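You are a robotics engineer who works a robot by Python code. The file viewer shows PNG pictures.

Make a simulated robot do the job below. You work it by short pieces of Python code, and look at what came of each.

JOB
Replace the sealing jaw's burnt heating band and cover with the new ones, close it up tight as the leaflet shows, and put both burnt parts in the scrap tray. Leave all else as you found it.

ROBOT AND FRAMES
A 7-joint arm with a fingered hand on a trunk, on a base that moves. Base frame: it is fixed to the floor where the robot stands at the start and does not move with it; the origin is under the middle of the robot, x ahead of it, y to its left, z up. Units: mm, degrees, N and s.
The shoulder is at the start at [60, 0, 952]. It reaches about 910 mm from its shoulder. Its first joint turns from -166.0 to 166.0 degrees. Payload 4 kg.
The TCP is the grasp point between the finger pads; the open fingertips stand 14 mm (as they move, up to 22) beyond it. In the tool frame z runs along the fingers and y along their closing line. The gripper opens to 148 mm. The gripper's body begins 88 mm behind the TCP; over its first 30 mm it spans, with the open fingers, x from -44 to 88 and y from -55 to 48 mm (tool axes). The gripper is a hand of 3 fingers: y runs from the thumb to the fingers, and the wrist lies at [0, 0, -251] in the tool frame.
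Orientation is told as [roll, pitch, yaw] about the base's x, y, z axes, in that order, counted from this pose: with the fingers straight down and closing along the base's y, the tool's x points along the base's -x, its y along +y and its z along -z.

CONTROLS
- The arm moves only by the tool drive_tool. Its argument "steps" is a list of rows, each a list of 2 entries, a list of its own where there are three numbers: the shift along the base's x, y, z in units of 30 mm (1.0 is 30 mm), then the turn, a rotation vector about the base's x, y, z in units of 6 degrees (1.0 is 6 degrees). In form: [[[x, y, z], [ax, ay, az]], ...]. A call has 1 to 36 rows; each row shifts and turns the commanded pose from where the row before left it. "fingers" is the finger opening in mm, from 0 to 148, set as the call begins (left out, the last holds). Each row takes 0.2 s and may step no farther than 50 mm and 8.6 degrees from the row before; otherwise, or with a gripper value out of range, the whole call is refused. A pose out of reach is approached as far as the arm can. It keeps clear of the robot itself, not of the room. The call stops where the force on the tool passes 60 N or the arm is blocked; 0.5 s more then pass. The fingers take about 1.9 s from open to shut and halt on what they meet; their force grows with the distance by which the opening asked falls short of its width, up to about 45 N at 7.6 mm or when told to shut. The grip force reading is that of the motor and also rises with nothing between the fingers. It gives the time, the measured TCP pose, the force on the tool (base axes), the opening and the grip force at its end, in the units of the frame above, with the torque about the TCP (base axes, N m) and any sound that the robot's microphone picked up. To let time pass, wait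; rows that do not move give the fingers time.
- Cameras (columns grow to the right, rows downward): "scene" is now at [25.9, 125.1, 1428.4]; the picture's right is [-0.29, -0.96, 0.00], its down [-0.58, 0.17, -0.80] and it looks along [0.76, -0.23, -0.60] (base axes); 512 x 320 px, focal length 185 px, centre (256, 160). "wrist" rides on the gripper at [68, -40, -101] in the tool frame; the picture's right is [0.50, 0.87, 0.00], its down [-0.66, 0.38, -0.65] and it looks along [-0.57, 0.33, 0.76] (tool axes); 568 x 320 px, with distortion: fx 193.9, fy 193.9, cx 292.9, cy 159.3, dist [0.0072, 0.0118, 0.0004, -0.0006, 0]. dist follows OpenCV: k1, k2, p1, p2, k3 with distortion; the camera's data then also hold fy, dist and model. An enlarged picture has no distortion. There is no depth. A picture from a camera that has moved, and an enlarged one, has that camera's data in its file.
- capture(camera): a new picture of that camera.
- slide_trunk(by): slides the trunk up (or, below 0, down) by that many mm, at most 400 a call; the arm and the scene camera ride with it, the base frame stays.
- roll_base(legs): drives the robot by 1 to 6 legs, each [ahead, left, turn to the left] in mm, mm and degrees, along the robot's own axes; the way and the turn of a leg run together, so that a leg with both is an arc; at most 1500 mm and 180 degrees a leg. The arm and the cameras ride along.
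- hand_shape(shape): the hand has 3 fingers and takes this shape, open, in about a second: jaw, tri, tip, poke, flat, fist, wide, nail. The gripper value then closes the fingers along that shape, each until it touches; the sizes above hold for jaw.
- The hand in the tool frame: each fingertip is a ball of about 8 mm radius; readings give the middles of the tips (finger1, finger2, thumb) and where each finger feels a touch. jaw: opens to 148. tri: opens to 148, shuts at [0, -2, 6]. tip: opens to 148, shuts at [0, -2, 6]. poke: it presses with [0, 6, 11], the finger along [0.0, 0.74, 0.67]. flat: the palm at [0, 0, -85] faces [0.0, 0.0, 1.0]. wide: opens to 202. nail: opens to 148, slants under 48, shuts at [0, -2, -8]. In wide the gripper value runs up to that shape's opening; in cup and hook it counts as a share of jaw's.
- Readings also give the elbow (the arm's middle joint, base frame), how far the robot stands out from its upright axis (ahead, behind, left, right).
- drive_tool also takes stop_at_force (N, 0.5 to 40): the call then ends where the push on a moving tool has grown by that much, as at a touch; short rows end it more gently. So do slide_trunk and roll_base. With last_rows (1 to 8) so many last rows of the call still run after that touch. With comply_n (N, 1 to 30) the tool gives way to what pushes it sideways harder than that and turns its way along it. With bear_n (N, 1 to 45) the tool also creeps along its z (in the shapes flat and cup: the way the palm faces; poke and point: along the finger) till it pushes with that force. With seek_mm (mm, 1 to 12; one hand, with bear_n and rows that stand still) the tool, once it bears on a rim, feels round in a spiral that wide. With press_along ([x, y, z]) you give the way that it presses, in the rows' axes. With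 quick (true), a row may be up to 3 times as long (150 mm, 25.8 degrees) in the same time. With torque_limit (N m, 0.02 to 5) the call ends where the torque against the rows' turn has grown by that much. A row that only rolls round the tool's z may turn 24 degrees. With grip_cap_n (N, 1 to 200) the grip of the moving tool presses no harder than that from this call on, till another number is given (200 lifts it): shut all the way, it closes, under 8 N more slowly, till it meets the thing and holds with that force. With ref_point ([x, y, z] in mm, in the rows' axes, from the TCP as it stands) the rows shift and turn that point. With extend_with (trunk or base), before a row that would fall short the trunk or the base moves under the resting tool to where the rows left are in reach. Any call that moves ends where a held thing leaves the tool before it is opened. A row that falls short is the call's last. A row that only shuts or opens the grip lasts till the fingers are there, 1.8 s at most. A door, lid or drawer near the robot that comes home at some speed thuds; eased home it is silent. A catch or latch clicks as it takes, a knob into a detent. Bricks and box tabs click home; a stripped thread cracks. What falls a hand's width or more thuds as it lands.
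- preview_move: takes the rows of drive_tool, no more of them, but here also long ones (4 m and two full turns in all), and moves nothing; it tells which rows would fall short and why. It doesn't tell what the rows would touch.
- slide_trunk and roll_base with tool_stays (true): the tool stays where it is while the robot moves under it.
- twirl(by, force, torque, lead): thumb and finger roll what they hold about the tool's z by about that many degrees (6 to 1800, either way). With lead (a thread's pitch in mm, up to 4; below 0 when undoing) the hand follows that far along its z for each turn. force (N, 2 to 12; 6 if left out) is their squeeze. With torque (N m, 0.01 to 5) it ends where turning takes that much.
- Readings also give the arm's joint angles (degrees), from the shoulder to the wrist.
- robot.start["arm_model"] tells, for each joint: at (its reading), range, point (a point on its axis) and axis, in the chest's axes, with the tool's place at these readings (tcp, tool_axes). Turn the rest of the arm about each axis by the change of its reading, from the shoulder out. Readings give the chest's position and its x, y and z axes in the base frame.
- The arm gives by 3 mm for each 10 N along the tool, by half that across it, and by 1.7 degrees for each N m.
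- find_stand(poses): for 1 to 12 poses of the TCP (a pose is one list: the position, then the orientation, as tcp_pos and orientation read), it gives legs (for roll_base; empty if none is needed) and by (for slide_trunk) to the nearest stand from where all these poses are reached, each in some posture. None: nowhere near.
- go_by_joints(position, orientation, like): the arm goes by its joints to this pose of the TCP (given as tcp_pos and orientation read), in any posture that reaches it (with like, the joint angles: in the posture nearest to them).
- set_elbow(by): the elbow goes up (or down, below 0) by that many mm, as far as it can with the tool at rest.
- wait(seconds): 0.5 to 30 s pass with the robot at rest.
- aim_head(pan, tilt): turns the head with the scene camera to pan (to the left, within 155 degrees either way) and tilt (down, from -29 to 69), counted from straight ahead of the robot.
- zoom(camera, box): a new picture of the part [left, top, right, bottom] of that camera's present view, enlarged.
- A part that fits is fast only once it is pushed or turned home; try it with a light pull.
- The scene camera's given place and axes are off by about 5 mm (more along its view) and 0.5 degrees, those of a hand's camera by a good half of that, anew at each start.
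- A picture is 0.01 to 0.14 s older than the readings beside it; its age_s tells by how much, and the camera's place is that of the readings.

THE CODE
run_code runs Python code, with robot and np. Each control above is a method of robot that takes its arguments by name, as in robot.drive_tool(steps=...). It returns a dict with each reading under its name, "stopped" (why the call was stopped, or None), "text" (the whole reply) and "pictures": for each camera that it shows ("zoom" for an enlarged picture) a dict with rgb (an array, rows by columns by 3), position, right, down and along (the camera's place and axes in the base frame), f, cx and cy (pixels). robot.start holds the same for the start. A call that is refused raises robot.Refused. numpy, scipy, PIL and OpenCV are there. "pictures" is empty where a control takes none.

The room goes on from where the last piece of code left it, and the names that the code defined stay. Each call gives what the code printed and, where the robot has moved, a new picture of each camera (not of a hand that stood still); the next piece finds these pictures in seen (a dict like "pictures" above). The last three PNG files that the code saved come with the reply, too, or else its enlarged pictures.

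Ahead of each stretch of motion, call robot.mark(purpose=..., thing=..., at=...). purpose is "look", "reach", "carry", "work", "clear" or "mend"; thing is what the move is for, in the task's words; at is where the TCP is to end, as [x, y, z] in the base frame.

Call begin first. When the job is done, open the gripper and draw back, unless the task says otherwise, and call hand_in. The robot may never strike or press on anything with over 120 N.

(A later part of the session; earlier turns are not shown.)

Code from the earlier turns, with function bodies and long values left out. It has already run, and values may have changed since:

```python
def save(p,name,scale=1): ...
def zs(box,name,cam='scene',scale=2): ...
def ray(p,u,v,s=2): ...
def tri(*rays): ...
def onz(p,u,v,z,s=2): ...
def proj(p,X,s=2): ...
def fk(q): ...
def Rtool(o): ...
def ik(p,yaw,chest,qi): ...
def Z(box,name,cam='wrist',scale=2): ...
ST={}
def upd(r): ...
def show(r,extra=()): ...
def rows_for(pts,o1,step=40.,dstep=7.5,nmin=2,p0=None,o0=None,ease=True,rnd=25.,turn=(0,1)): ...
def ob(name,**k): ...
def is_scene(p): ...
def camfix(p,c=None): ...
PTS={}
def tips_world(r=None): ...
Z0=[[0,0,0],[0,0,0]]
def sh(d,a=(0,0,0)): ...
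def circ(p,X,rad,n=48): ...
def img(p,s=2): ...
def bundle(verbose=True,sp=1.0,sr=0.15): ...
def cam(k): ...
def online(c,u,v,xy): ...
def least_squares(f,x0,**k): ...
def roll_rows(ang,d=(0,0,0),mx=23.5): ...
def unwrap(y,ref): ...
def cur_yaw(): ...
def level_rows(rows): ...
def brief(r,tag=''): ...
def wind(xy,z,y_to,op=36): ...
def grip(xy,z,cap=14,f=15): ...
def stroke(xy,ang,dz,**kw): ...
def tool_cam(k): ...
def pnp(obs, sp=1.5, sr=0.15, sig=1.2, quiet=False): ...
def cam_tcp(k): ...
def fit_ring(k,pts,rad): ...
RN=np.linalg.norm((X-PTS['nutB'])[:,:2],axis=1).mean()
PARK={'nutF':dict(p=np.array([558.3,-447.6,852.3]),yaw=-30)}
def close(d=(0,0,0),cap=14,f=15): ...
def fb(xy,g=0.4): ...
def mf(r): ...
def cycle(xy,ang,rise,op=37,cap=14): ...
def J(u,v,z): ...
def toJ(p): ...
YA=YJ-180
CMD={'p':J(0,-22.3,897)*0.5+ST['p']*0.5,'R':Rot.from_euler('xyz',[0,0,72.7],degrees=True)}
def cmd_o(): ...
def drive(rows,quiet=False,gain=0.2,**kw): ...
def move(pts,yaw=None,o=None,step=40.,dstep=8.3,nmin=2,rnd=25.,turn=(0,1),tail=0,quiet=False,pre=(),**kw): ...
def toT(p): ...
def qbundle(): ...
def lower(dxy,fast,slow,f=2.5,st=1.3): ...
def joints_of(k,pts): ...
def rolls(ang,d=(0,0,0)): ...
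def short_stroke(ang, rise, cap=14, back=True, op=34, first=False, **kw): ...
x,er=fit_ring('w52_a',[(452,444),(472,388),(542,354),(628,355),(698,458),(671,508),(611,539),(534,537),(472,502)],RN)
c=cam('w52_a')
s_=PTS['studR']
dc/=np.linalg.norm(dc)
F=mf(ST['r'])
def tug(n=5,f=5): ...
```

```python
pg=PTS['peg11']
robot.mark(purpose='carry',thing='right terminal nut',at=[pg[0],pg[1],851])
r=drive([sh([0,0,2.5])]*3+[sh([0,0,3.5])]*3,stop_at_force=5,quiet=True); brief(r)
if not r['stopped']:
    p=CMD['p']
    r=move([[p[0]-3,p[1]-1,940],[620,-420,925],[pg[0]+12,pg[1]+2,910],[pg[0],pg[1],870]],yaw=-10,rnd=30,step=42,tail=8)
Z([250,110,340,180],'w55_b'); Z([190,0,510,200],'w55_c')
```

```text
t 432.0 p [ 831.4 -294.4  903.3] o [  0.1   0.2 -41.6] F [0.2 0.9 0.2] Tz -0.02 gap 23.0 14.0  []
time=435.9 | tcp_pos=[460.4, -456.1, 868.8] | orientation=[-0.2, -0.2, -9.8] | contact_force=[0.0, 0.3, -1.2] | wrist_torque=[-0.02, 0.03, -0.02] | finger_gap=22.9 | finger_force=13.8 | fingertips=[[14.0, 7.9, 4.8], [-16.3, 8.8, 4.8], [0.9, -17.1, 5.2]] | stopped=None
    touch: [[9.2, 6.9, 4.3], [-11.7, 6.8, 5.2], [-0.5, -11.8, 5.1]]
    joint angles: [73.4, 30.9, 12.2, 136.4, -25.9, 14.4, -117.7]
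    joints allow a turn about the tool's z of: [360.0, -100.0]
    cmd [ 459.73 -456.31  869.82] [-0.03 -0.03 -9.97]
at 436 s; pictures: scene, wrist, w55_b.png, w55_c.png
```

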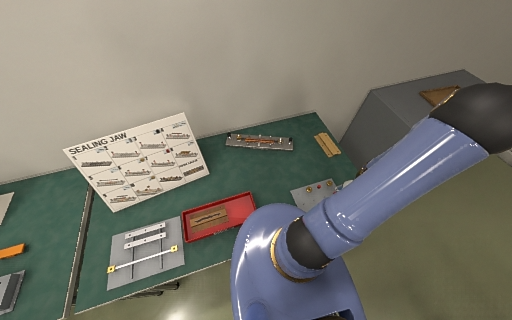

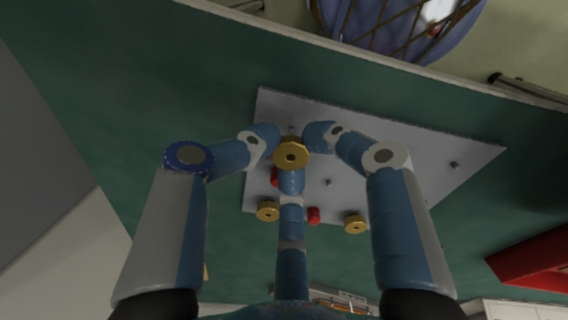

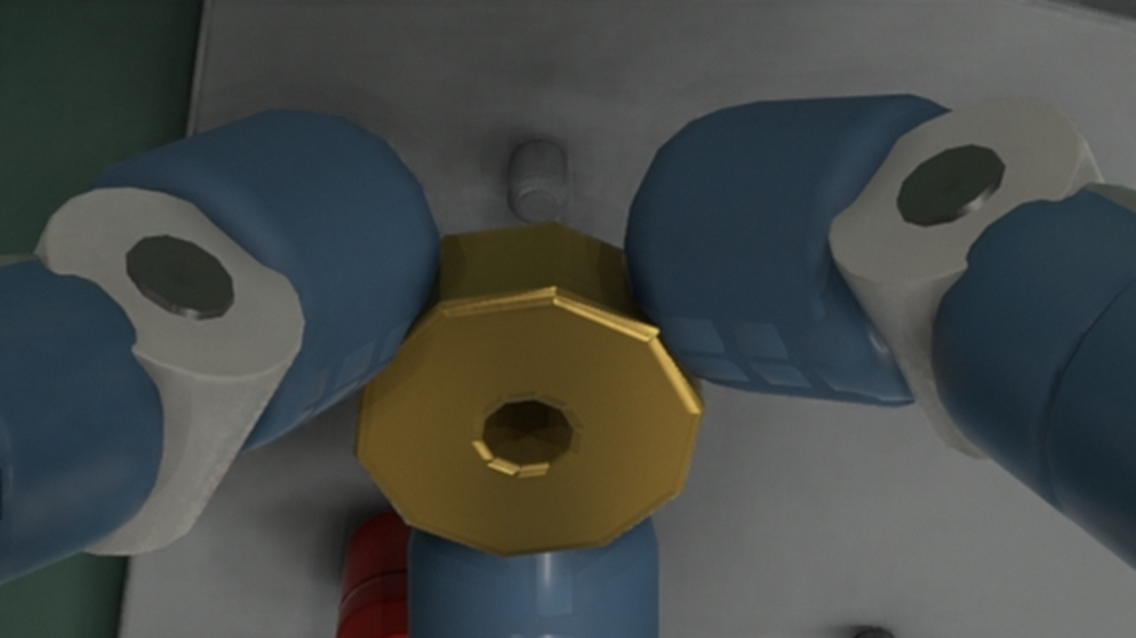

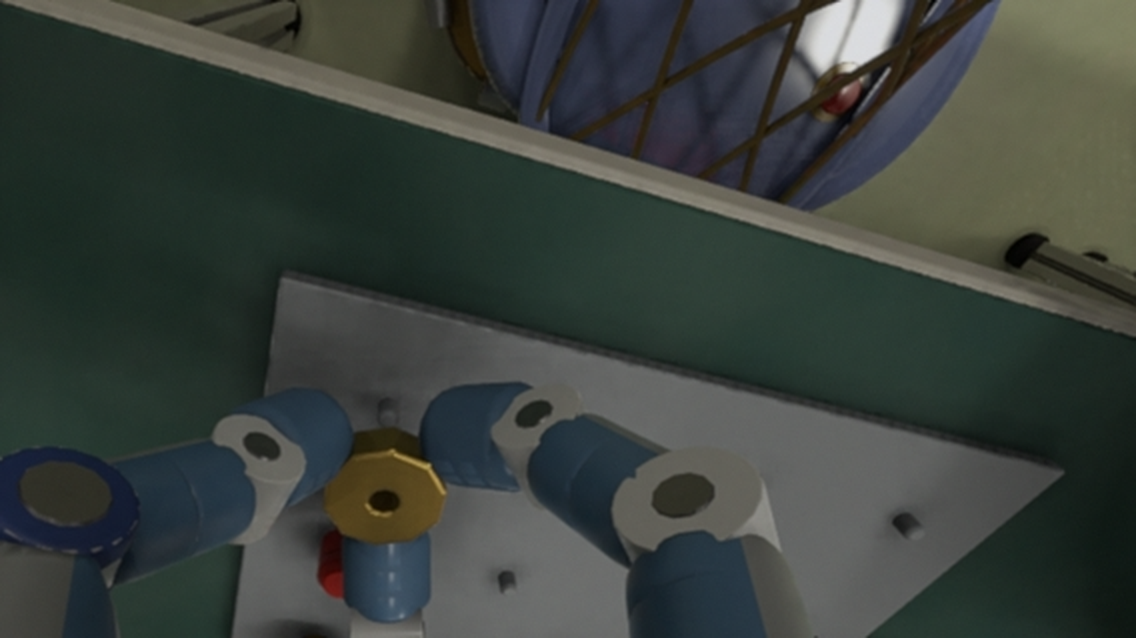

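```python
pnp([('w55_b',(539,203),'peg11'),('w55_c',(508,588),'peg6'),('w55_c',(281,277),'plFR'),('w55_c',(1064,473),'plFL')])
t,e=cam_tcp('w55_b')
x,er=fit_ring('w55_b',[(554,287),(658,329),(704,411),(682,494),(606,547),(502,557),(408,525),(356,454)],RN); print(x,er)
h=onz(cam('w55_b'),527,435,x[2]+0.6); nd=(PTS['peg11']-(h+x)/2)[:2]; print(h,t,CMD['p'],nd)
r=lower(nd+0.3*(t-CMD['p'])[:2],9,12.5)
```

```text
pose fix [-0.04  0.16 -0.48] [-0.   -0.06  0.18] res [-0.26 -1.45  0.33  2.28  0.31  2.62  0.18 -0.78]
[ 461.54 -456.3   868.09] [ 0.06  0.05 -0.14  0.03  0.06 -0.08  0.14 -0.13]
[ 461.37 -456.43  868.69] [ 459.64 -456.15  868.39] [ 459.73 -456.31  869.82] [-1.84  0.02]
time=438.8 | tcp_pos=[458.2, -456.6, 849.9] | orientation=[-0.2, -0.2, -9.8] | contact_force=[0.5, 0.0, 0.4] | wrist_torque=[0.0, 0.01, -0.02] | finger_gap=23.0 | finger_force=14.3 | fingertips=[[14.0, 7.9, 4.8], [-16.3, 8.8, 4.8], [0.9, -17.1, 5.2]] | stopped=stopped in row 12: the force on the tool changed by as much as was asked; the commanded pose now lies on the row's line, as far along as the tool got
    touch: [[8.7, 6.7, 4.6], [-12.5, 6.6, 4.8], [-1.0, -12.0, 4.3]]
    joint angles: [70.8, 34.2, 9.1, 136.0, -27.5, 11.0, -116.2]
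    joints allow a turn about the tool's z of: [360.0, -100.0]
    stopped in row 12: the force on the tool changed by as much as was asked; the commanded pose now lies on the row's line, as far along as the tool got
    cmd [ 458.2 -456.6  849.9] [-0.03 -0.03 -9.97]
at 439 s; pictures: scene, wrist
```

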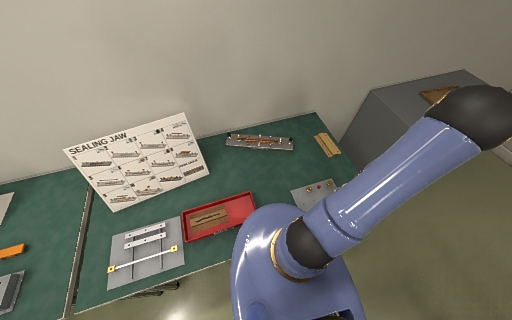

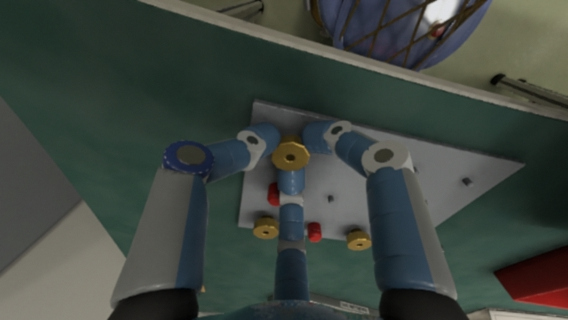

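```python
PARK['nutR']=dict(p=np.array([458.2,-456.5,850.0]),yaw=-10)
robot.mark(purpose='clear',thing='right terminal nut',at=[458,-456,890])
r=drive([Z0,sh([0,0,1]),sh([0,0,4]),sh([0,0,10]),sh([0,0,16])],fingers=31,quiet=True); brief(r)
tL=PTS['capL'][:2].copy()
robot.mark(purpose='reach',thing='left terminal nut',at=[tL[0],tL[1],876])
p=CMD['p']
r=move([[p[0]+20,p[1]+2,925],[660,-380,940],[tL[0]-12,tL[1]-10,945],[tL[0],tL[1],906]],yaw=-51.5,rnd=35,step=42,tail=6,fingers=34)
Z([200,60,400,200],'w56_a')
```

```text
t 440.9 p [ 457.3 -454.5  881.2] o [-0.3 -0.2 -9.8] F [ 0.2 -0.3 -0.6] Tz -0.01 gap 29.5 0.1  []
time=445.6 | tcp_pos=[897.6, -87.8, 907.4] | orientation=[0.0, -0.4, -51.2] | contact_force=[0.1, 0.0, 0.1] | wrist_torque=[0.01, 0.0, -0.04] | finger_gap=33.1 | finger_force=0.1 | fingertips=[[22.2, 13.1, 7.1], [-22.0, 12.1, 5.7], [-0.9, -25.5, 5.8]] | stopped=None
    joint angles: [-2.5, 57.5, 12.1, 66.9, -12.5, 56.7, -22.6]
    joints allow a turn about the tool's z of: [220.0, -170.0]
    cmd [897.3  -87.61 906.21] [  0.    -0.06 -51.46]
at 446 s; pictures: scene, wrist, w56_a.png
```

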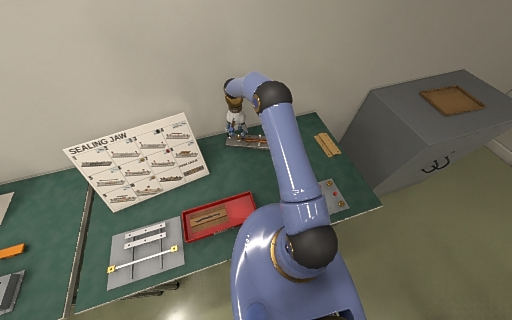

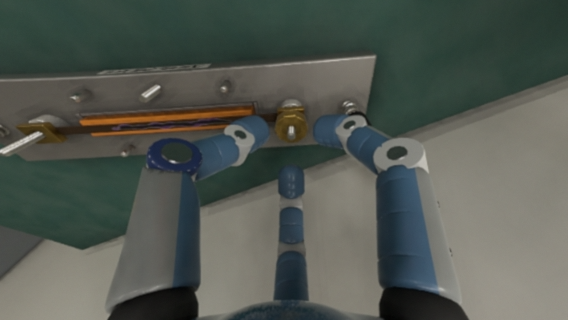

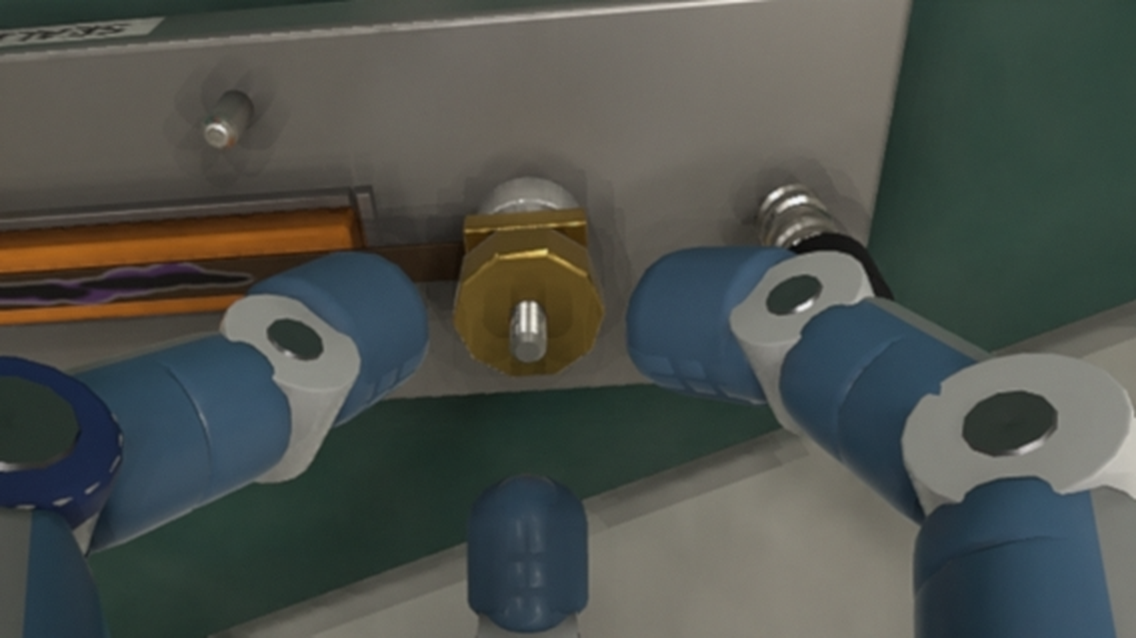

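```python
ob('studL',w56_a=(528,349),w43_a=(546,298)); ob('pinFL',w56_a=(216,134))
pnp([('w56_a',(216,134),'pinFL'),('w56_a',(528,349),np.r_[tL,885.4])])
t,e=cam_tcp('w56_a'); print(t,e,CMD['p'])
x,er=fit_ring('w56_a',[(454,313),(465,274),(502,251),(553,251),(592,275),(604,314),(587,352),(551,375),(505,375),(468,351)],RN); print(x,er)
d=np.r_[tL,876.0]-(0.5*t+0.5*CMD['p'])
r=move(CMD['p']+d,yaw=-51.8,step=9,tail=3,stop_at_force=3,quiet=True); brief(r)
if not r['stopped']:
    robot.mark(purpose='work',thing='left terminal nut (undo)',at=[tL[0],tL[1],880])
    short_stroke(70,0.2,back=False,first=True)
    for i in range(9): short_stroke(70,0.2)
Z([200,60,400,200],'w57_a')
```

```text
pose fix [-0.45  0.29  0.43] [ 0.01  0.01 -0.01] res [-0.08 -0.17  0.09  0.16]
[897.22 -87.11 907.37] [ -0.1   -0.18 -51.21] [897.3  -87.61 906.21]
[897.13 -87.66 875.33] [-0.28  0.19 -0.02 -0.06  0.19 -0.06 -0.26  0.12  0.21 -0.05]
 t 447.9 p [897.3 -86.7 874.8] o [  0.3   0.1 -51.7] F [-1.3 -0.1 -0.2] Tz -0.04 gap 33.1 0.0  []
t 451.1 p [896.9 -86.2 874.5] yaw 18.4 Fg [-0.22 -0.68 -0.05] F [-1.5  1.6 -3.1] Tz -0.02 gap 21.8 22.7 ff 13.8  
t 456.2 p [896.  -87.1 876.1] yaw 18.4 Fg [-0.6  -0.26  0.21] F [-3.3 -1.3 -0.9] Tz -0.02 gap 22.4 21.9 ff 13.9  
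t 461.7 p [897.8 -86.3 875.6] yaw 18.1 Fg [-0.17 -0.51 -0.07] F [-1.2  1.1 -0.9] Tz -0.03 gap 23.9 22.0 ff 9.3  
t 466.6 p [896.6 -85.7 879. ] yaw 18.6 Fg [-0.28  0.43  0.13] F [-1.6  3.7  0.2] Tz -0.04 gap 23.6 23.6 ff 14.6  
t 471.2 p [896.6 -86.6 877. ] yaw 18.2 Fg [-0.83 -0.57  0.11] F [-1.4  0.5  0.8] Tz 0.01 gap 21.3 21.4 ff 14.1  
t 477.3 p [897.  -87.2 876.4] yaw 18.3 Fg [-0.9   0.44 -0.07] F [-2.3  2.9 -0.4] Tz -0.04 gap 22.3 21.6 ff 14.4  
t 482.7 p [898.3 -86.  876.8] yaw 18.6 Fg [-0.24 -0.2   0.11] F [ 2.5  0.8 -0.2] Tz -0.04 gap 23.7 22.5 ff 11.0  
t 488.0 p [897.3 -85.4 877. ] yaw 18.5 Fg [ 0.18  0.23 -0.03] F [-0.1  2.3  0.7] Tz -0.04 gap 23.0 23.1 ff 13.9  
t 493.1 p [897.4 -86.9 876.4] yaw 18.2 Fg [-0.91 -0.55  0.04] F [-2.4 -0.6  0.3] Tz -0.04 gap 22.7 22.7 ff 14.2  
t 498.0 p [896.9 -86.8 877.4] yaw 18.2 Fg [-0.02  0.26  0.01] F [-1.   2.1 -0.1] Tz 0.0 gap 22.0 22.7 ff 14.5
at 498 s; pictures: scene, wrist, w57_a.png
```

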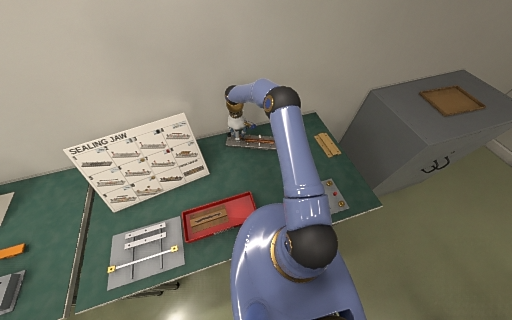

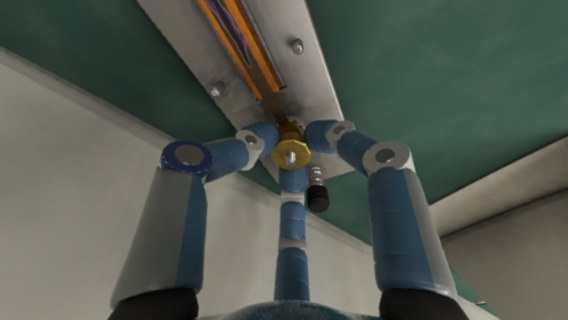

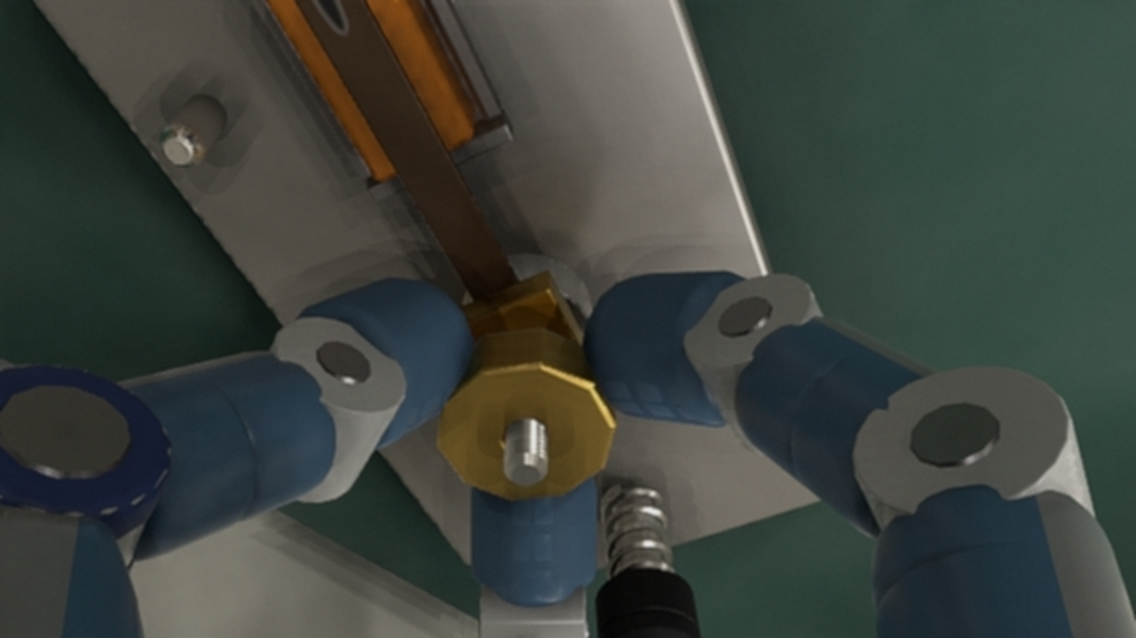

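```python
for i in range(13): short_stroke(70,0.22)
r=tug()
Z([235,85,345,185],'w58_a'); Z([190,0,330,135],'w58_b')
```

```text
t 503.3 p [898.7 -86.9 876.7] yaw 18.1 Fg [-0.22 -0.08  0.13] F [0.1 0.4 0.1] Tz -0.06 gap 22.9 22.4 ff 9.6  
t 508.5 p [897.4 -85.8 878.4] yaw 18.5 Fg [-0.91 -0.55  0.01] F [-4.8  0.6  0.1] Tz -0.05 gap 20.9 20.9 ff 13.8  
t 515.1 p [898.6 -87.5 878. ] yaw 18.4 Fg [-1.11  0.06 -0.07] F [0.  1.3 0. ] Tz -0.02 gap 21.6 21.6 ff 10.0  
t 520.0 p [897.3 -86.5 880.1] yaw 18.5 Fg [-0.1   0.    0.21] F [-0.4  2.2  0.4] Tz 0.0 gap 22.0 21.7 ff 13.9  
t 524.7 p [897.9 -86.6 879.7] yaw 18.4 Fg [-0.52  0.07  0.12] F [-1.   1.5 -0.7] Tz -0.03 gap 22.4 22.9 ff 9.9  
t 529.5 p [896.5 -85.9 878.7] yaw 18.5 Fg [-0.07 -0.07  0.17] F [-2.5  2.3  0. ] Tz -0.03 gap 22.3 22.0 ff 13.7  
t 534.4 p [897.7 -86.1 879.1] yaw 18.2 Fg [-0.55  0.23 -0.03] F [-0.8  1.2  0.5] Tz -0.04 gap 23.5 23.1 ff 9.4  
t 539.4 p [897.8 -85.7 879.9] yaw 18.5 Fg [-0.5  -0.1   0.07] F [-1.5  3.7 -0.3] Tz -0.02 gap 23.2 21.8 ff 14.0  
t 545.1 p [897.9 -86.8 878.2] yaw 18.3 Fg [-0.54 -0.28  0.06] F [-0.7  0.9 -0.7] Tz -0.03 gap 23.0 22.7 ff 10.2  
t 550.1 p [896.4 -86.8 879.5] yaw 18.3 Fg [0.09 0.42 0.23] F [-0.8  1.8  0.5] Tz -0.04 gap 22.9 22.9 ff 14.4  
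t 555.1 p [896.6 -86.5 880. ] yaw 18.3 Fg [-0.73 -0.13  0.48] F [-0.8 -1.2 -0.5] Tz -0.06 gap 21.0 21.2 ff 9.7  
t 560.6 p [896.5 -86.3 881.7] yaw 18.8 Fg [-0.94 -0.26  0.22] F [-1.3  3.4 -0.3] Tz 0.02 gap 21.0 21.0 ff 14.6  
t 566.1 p [895.8 -86.7 881. ] yaw 18.2 Fg [-0.12 -0.05  0.19] F [-0.8  0.8 -0.1] Tz 0.0 gap 23.6 22.6 ff 14.2  
time=567.9 | tcp_pos=[898.2, -86.2, 886.3] | orientation=[0.0, 0.2, 18.2] | contact_force=[-0.3, 1.0, -0.4] | wrist_torque=[0.0, -0.02, -0.02] | finger_gap=22.4 | finger_force=13.9 | fingertips=[[15.4, 8.7, 5.0], [-14.4, 7.6, 4.9], [0.1, -18.2, 5.3]] | stopped=None
    mean force: [0.09, 0.64, -0.72]
    touch: [[9.7, 7.2, 4.6], [-8.7, 5.8, 5.0], [2.3, -12.8, 5.2]]
    joint angles: [5.6, 62.6, 27.9, 66.1, -29.1, 58.0, -83.4]
    joints allow a turn about the tool's z of: [290.0, -100.0]
    cmd [897.36 -86.78 886.  ] [ 0.06  0.1  18.17]
at 568 s; pictures: scene, wrist, w58_a.png, w58_b.png
```

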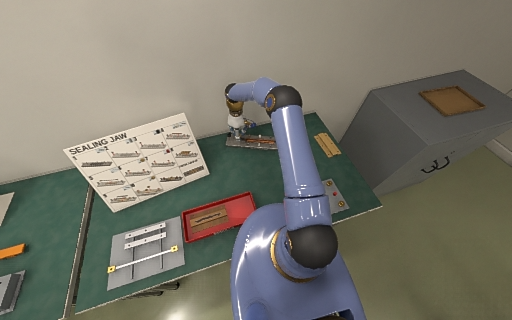

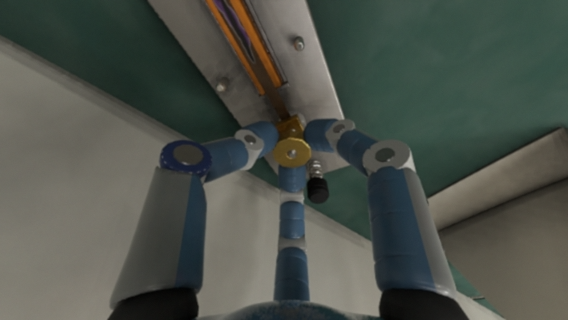

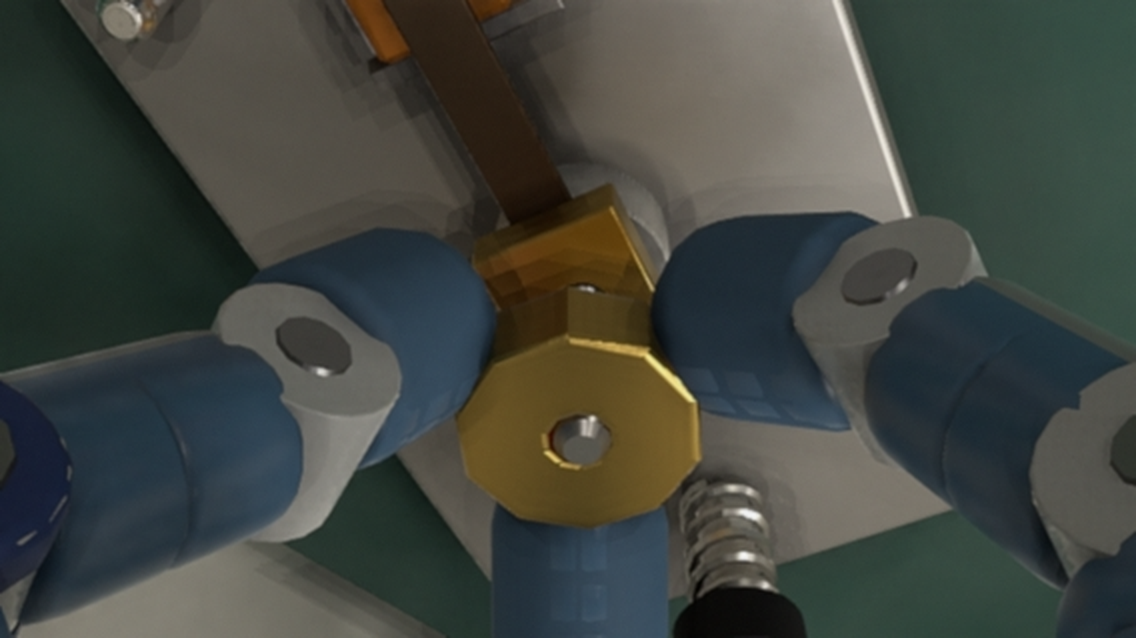

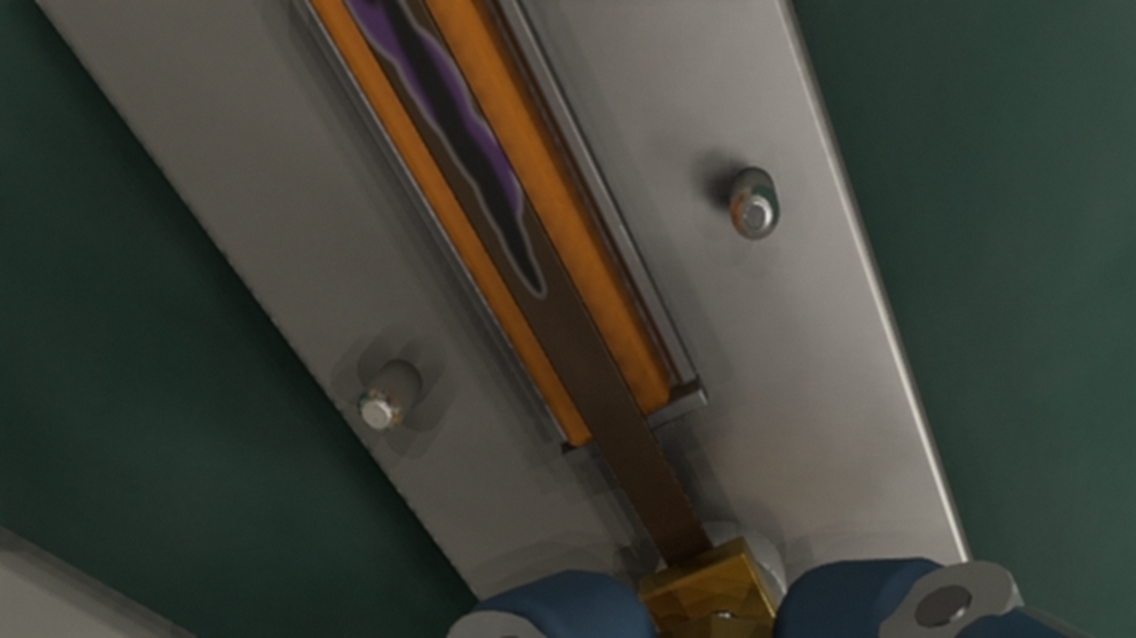

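```python
pg=PTS['peg6']
robot.mark(purpose='carry',thing='left terminal nut',at=[pg[0],pg[1],852])
r=drive([sh([0,0.2,2.5])]+[sh([0,0,2.5])]*2+[sh([0,0,3.5])]*4,stop_at_force=5,quiet=True); brief(r)
if not r['stopped']:
    p=CMD['p']
    r=move([[p[0]-3,p[1]-1,942],[680,-340,930],[pg[0]+12,pg[1]+2,912],[pg[0],pg[1],871]],yaw=-54,rnd=30,step=42,tail=8)
Z([250,110,340,180],'w59_b'); Z([130,0,470,200],'w59_c')
```

```text
t 569.8 p [898.5 -86.1 908.6] o [ 0.   0.2 18.2] F [-0.3 -0.4 -0.2] Tz 0.03 gap 22.1 13.9  []
time=574.0 | tcp_pos=[504.4, -402.3, 870.9] | orientation=[-0.1, -0.1, -53.8] | contact_force=[0.1, -0.1, -1.6] | wrist_torque=[0.01, 0.03, -0.01] | finger_gap=22.9 | finger_force=14.4 | fingertips=[[15.4, 8.7, 5.0], [-14.3, 8.2, 5.0], [0.1, -18.2, 5.3]] | stopped=None
    touch: [[11.3, 7.8, 5.4], [-9.7, 7.5, 5.1], [2.8, -12.6, 5.0]]
    joint angles: [54.9, 29.0, 6.0, 140.1, -15.4, 11.4, -70.5]
    joints allow a turn about the tool's z of: [330.0, -150.0]
    cmd [ 504.26 -401.9   870.99] [ -0.01  -0.02 -53.97]
at 574 s; pictures: scene, wrist, w59_b.png, w59_c.png
```

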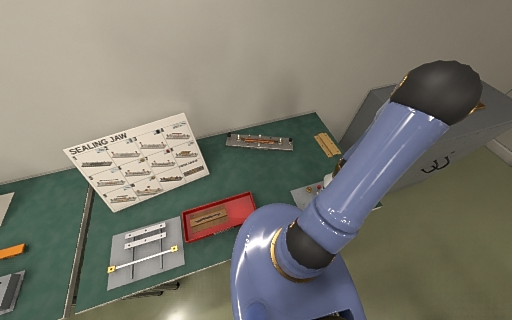

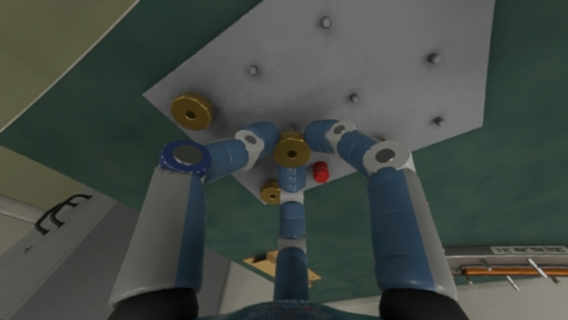

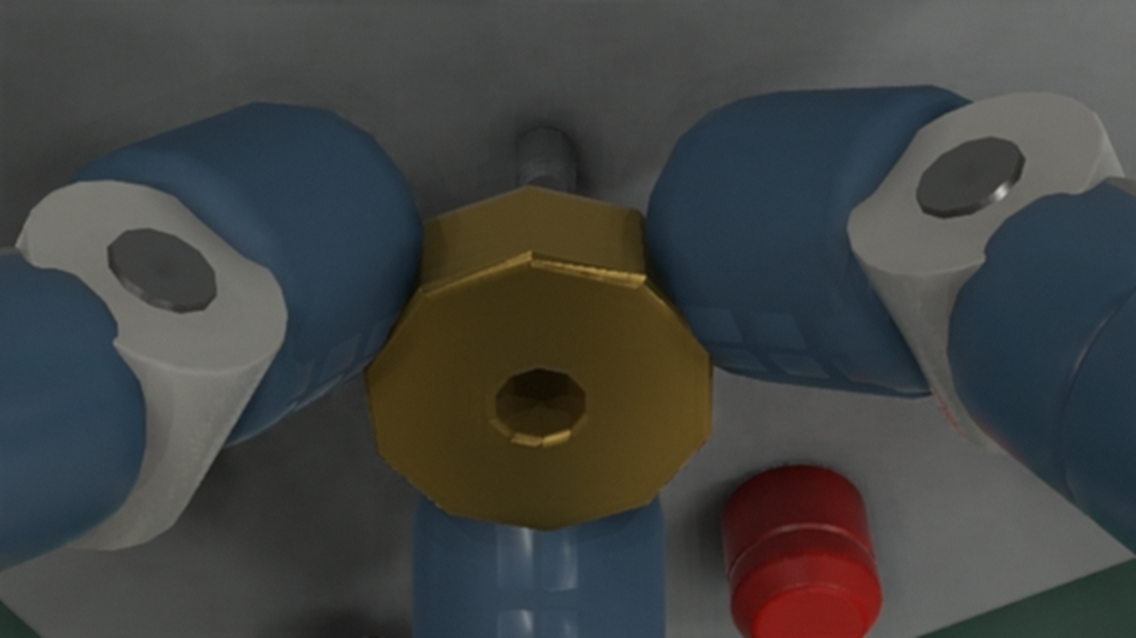

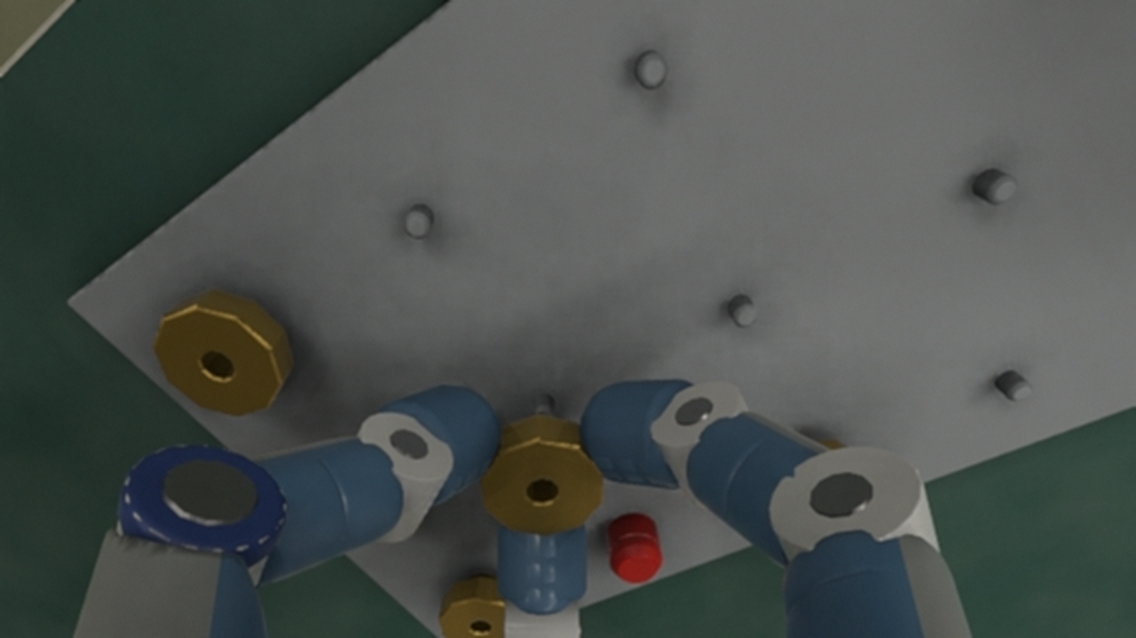

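```python
pnp([('w59_c',(416,225),'peg10'),('w59_c',(652,71),'peg9'),('w59_c',(746,316),'peg5'),('w59_c',(1004,190),'peg4'),('w59_c',(1021,393),'peg0')])
t,e=cam_tcp('w59_b')
x,er=fit_ring('w59_b',[(530,251),(647,273),(713,354),(711,439),(649,504),(545,531),(441,511),(375,449),(366,369)],RN); print(x,er)
h=onz(cam('w59_b'),539,406,x[2]+0.6); nd=(PTS['peg6']-(h+x)/2)[:2]; print(h,t,CMD['p'],nd)
print('nutR parked',onz(cam('w59_c'),217,366,850.5))
r=lower(nd+0.3*(t-CMD['p'])[:2],9,12.5)
```

```text
pose fix [-0.06  0.16 -1.08] [-0.04  0.04  0.12] res [ 0.08  0.3   0.1   0.14 -0.26  0.53 -0.05 -0.42  0.13 -0.73]
[ 503.42 -401.68  870.03] [-0.02  0.3  -0.17 -0.05 -0.04 -0.08  0.25  0.07 -0.29]
[ 503.37 -401.81  870.63] [ 504.31 -402.26  870.51] [ 504.26 -401.9   870.99] [ 0.84 -0.09]
nutR parked [ 459.73 -456.73  850.5 ]
time=577.1 | tcp_pos=[504.1, -403.1, 850.3] | orientation=[-0.1, -0.2, -53.8] | contact_force=[1.4, 0.1, 0.4] | wrist_torque=[-0.01, 0.0, 0.0] | finger_gap=22.9 | finger_force=13.9 | fingertips=[[15.4, 8.7, 5.0], [-14.0, 9.6, 5.1], [0.1, -18.2, 5.3]] | stopped=None
    touch: [[10.9, 7.1, 4.6], [-9.3, 6.0, 4.7], [1.5, -12.8, 5.0]]
    joint angles: [52.8, 33.1, 3.8, 139.4, -16.3, 7.7, -69.5]
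    joints allow a turn about the tool's z of: [330.0, -160.0]
    cmd [ 504.91 -402.3   849.65] [ -0.03  -0.05 -53.94]
at 577 s; pictures: scene, wrist
```

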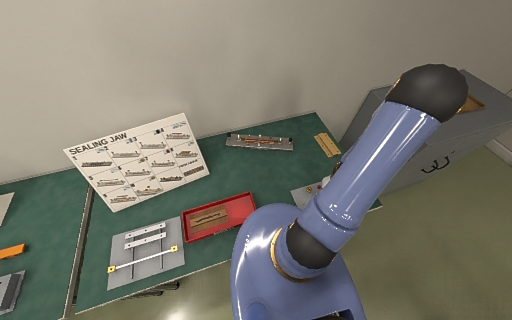

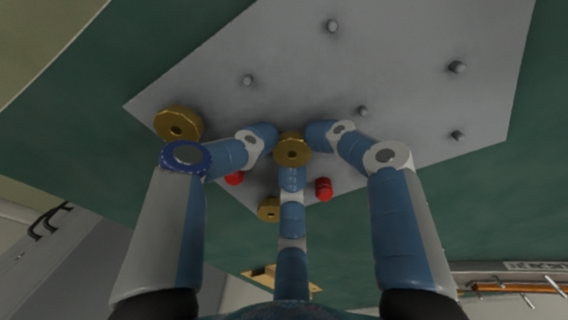

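```python
def sym(k,a,b,name):
    c=cam(k)
    f=lambda z: toJ(onz(c,*a,z))[1]+toJ(onz(c,*b,z))[1]
    from scipy.optimize import brentq
    z=brentq(f,820,900); print(name,toJ(onz(c,*a,z)),toJ(onz(c,*b,z)))
pnp([('w47_a',(861,41),'pinFR'),('w47_a',(555,305),'studR')],quiet=True)
sym('w47_a',(745,153),(745,237),'pad top')
sym('w47_a',(680,184),(680,224),'strip')
sym('w46_a',(900,184),(900,247),'pad top')
sym('w46_a',(430,225),(430,259),'strip')
pnp([('w58_b',(756,216),'pinFL'),('w58_b',(377,414),'pinBL'),('w58_a',(578,445),np.r_[tL,885.4])])
sym('w58_b',(651,428),(597,451),'strip L')
c=cam('w58_a')
for z in (859,860): print('lugL',z,[toJ(onz(c,u,v,z)) for u,v in [(612,207),(474,262)]])
print('lug bottom',toJ(online(c,611,184,onz(c,612,207,859.5))))
# new band's lug, seen from two heights
c=cam('w25_lug'); 
for z in (846,847,848):
    X=np.array([onz(c,u,v,z) for u,v in [(351,179),(592,259),(530,413),(297,343)]]); print(z,np.linalg.norm(X-np.roll(X,1,0),axis=1),'hole',np.linalg.norm(onz(c,386,293,z)-onz(c,498,316,z)),onz(c,441,304,z))
X=onz(c,351,179,847); print('lug bottom',online(c,381,123,X)); 
print('strip',onz(c,447,149,842),onz(c,556,182,842), 'lug face at',X,onz(c,592,259,847))
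```

```text
pad top [-73.9   -8.29 853.28] [-72.68   8.29 853.28]
strip [-85.31  -3.94 855.1 ] [-85.08   3.94 855.1 ]
pad top [  0.85  -6.64 853.9 ] [  5.86   6.64 853.9 ]
strip [-86.92  -3.65 854.95] [-86.72   3.65 854.95]
pose fix [-1.07 -0.51 -1.34] [0.01 0.05 0.06] res [-0.5  -0.65  0.95  0.21 -0.25  0.29]
strip L [ 76.16  -4.28 855.33] [ 75.84   4.28 855.33]
lugL 859 [array([ 97.85,  -8.73, 859.  ]), array([ 97.54,   8.7 , 859.  ])]
lugL 860 [array([ 97.35,  -8.93, 860.  ]), array([ 97.04,   8.36, 860.  ])]
lug bottom [ 97.59  -8.82 854.07]
846 [21.97 17.77 21.7  18.13] hole 8.328292855087122 [427.06 225.91 846.  ]
847 [21.79 17.63 21.53 17.99] hole 8.262507010518474 [427.   227.32 847.  ]
848 [21.62 17.49 21.36 17.85] hole 8.196721165949832 [426.94 228.73 848.  ]
lug bottom [417.08 237.62 841.27]
strip [422.01 238.63 842.  ] [429.97 239.88 842.  ] lug face at [417.14 237.62 847.  ] [434.69 239.33 847.  ]
at 577 s; pictures: none, as the robot has not moved
```

```python
PARK['nutL']=dict(p=np.array([504.7,-402.4,850.2]),yaw=-54)
robot.mark(purpose='clear',thing='left terminal nut',at=[505,-402,890])
r=drive([Z0,sh([0,0,1]),sh([0,0,4]),sh([0,0,10]),sh([0,0,16])],fingers=31,quiet=True); brief(r)
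tg=J(100.7,5,880)
robot.mark(purpose='reach',thing='burnt heating band (left lug)',at=[tg[0],tg[1],861])
p=CMD['p']
r=move([[p[0]+20,p[1]+2,925],[680,-340,940],[tg[0]-8,tg[1]-6,945],tg],yaw=YA,rnd=30,step=42,tail=8,fingers=38)
Z([200,60,400,240],'w60_a')
```

```text
t 579.1 p [ 502.7 -402.4  881.9] o [ -0.1  -0.2 -53.8] F [-0.3  0.6  1. ] Tz -0.02 gap 30.2 0.0  []
time=583.5 | tcp_pos=[900.7, -96.0, 880.6] | orientation=[0.2, 0.0, -107.1] | contact_force=[-1.7, 0.0, 0.1] | wrist_torque=[0.0, -0.01, 0.01] | finger_gap=37.4 | finger_force=0.1 | fingertips=[[22.9, 13.1, 5.4], [-22.3, 12.1, 6.1], [-0.3, -27.0, 5.7]] | stopped=None
    joint angles: [-8.0, 59.9, 0.2, 66.1, -0.4, 53.8, 25.6]
    joints allow a turn about the tool's z of: [170.0, -220.0]
    cmd [899.78 -96.02 880.09] [   0.03    0.   -107.22]
at 584 s; pictures: scene, wrist, w60_a.png
```

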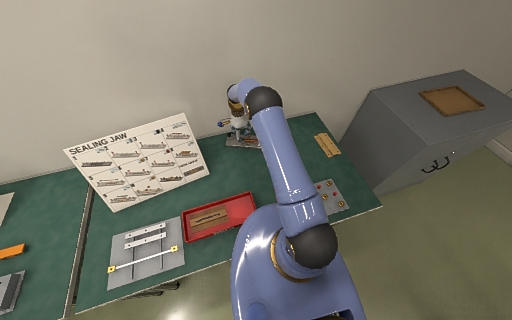

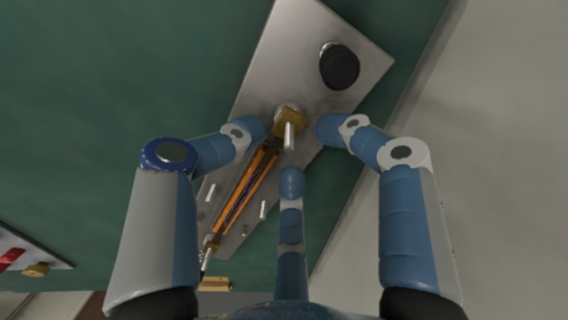

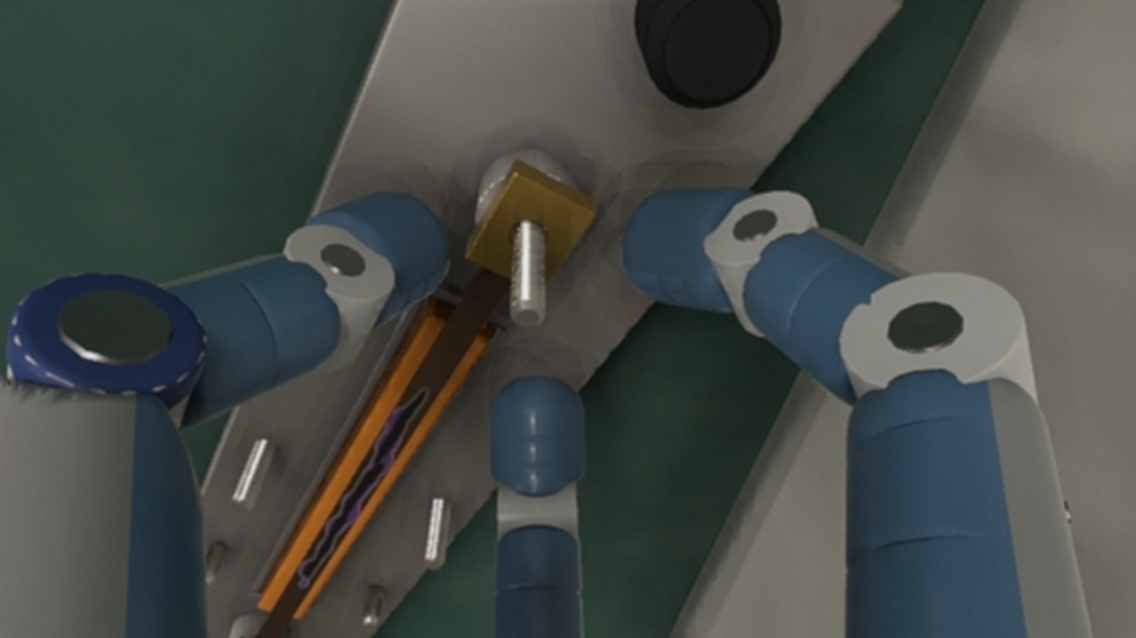

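```python
ob('studL',w60_a=(528,316)); ob('studF',w60_a=(242,504)); ob('studB',w60_a=(434,564)); ob('pinBR',w60_a=(370,622))
qbundle(); print(toJ(PTS['studL']),toJ(PTS['studR']))
t,e=cam_tcp('w60_a'); print(toJ(t),e)
c=cam('w60_a'); print('lug',[toJ(onz(c,u,v,859.4)) for u,v in [(519,171),(597,214),(466,256)]])
d=J(100.7,4.6,861.3)-(0.6*t+0.4*CMD['p']); print(d)
r=drive([sh([d[0],d[1],d[2]*0.25])]+[sh([0,0,d[2]*w]) for w in (0.25,0.2,0.15,0.1,0.05)]+[Z0],stop_at_force=2.5,quiet=True); brief(r)
if not r['stopped']:
    r=drive([Z0]*6,fingers=5,grip_cap_n=13)
Z([215,85,375,215],'w61_a')
```

```text
cal {'w': array([ 1.5 , -4.11,  1.46,  0.  , -0.18,  0.26]), 's': array([-1.23,  4.11, -2.72, -0.4 ,  0.08, -0.02])} sd [0.4  0.31 0.28 0.07 0.08 0.08] rms 0.7853784400685744
w60_a [ 0.84 -0.09  0.06] [-0.01 -0.    0.11]
[(('capR', 'w41_b'), [2.3, 3.2])]
[108.09  -0.59 886.4 ] [-107.51    0.2   886.  ]
[100.26   5.81 880.51] [   0.2    -0.09 -107.08]
lug [array([118.46,  -8.74, 859.4 ]), array([118.06,   8.73, 859.4 ]), array([ 96.72,  -9.17, 859.4 ])]
[ -0.83   0.51 -19.04]
 t 585.1 p [900.1 -95.7 861.9] o [   0.2    0.  -107.1] F [-0.8 -0.6  0.7] Tz -0.02 gap 37.4 0.1  []
time=587.2 | tcp_pos=[899.9, -95.5, 861.5] | orientation=[0.2, 0.0, -107.1] | contact_force=[-1.1, 1.4, 0.2] | wrist_torque=[0.01, 0.0, -0.04] | finger_gap=20.5 | finger_force=9.5 | fingertips=[[13.4, 9.5, 4.7], [-8.2, 4.0, 2.0], [-0.6, -17.3, 5.1]] | stopped=None
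    mean force: [-0.61, 0.48, 0.63]
    touch: [[11.2, 5.8, 4.8], [-5.0, 1.8, 1.1], [2.0, -13.3, 4.4]]
    joint angles: [-8.1, 61.9, 0.1, 65.9, -0.4, 52.0, 25.7]
    joints allow a turn about the tool's z of: [170.0, -220.0]
    cmd [899.32 -95.54 861.28] [   0.09    0.   -107.17]
at 587 s; pictures: scene, wrist, w61_a.png
```

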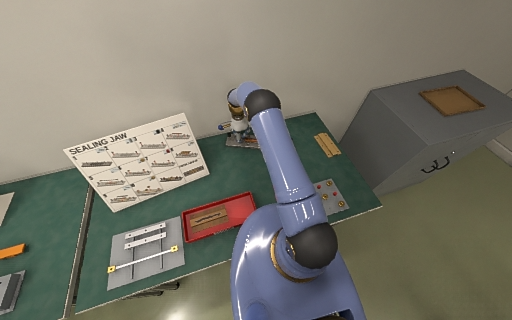

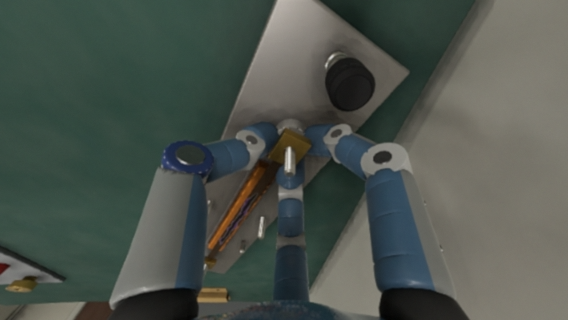

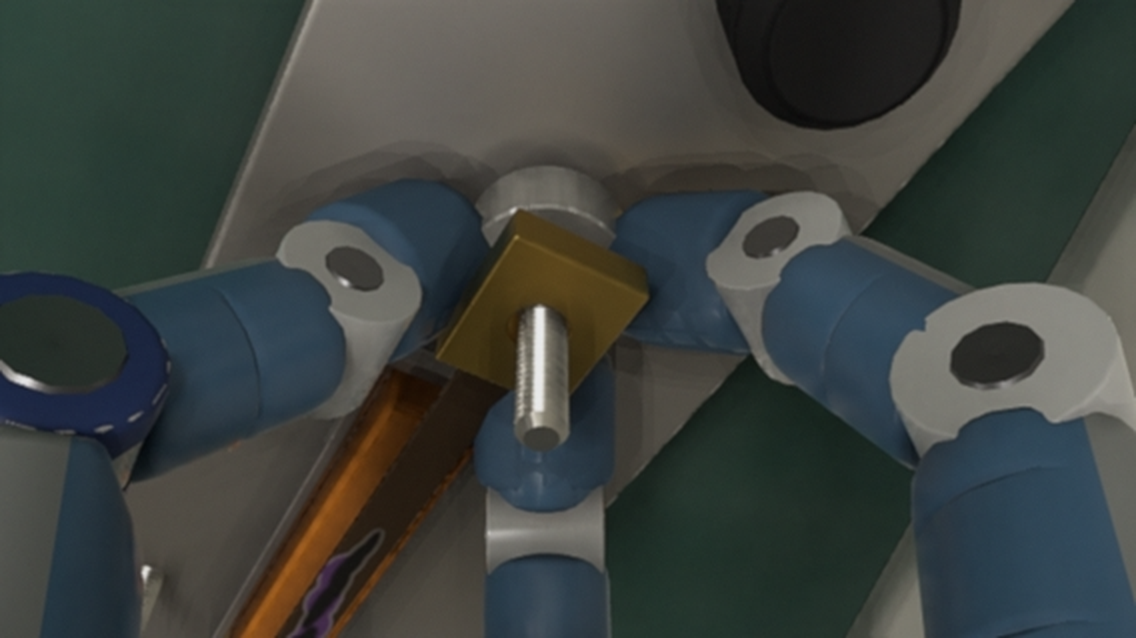

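```python
Z([255,105,325,165],'w61_b'); Z([190,205,280,280],'w61_c'); Z([300,40,420,130],'w61_d')
```

```text
at 587 s; pictures: w61_b.png, w61_c.png, w61_d.png
```

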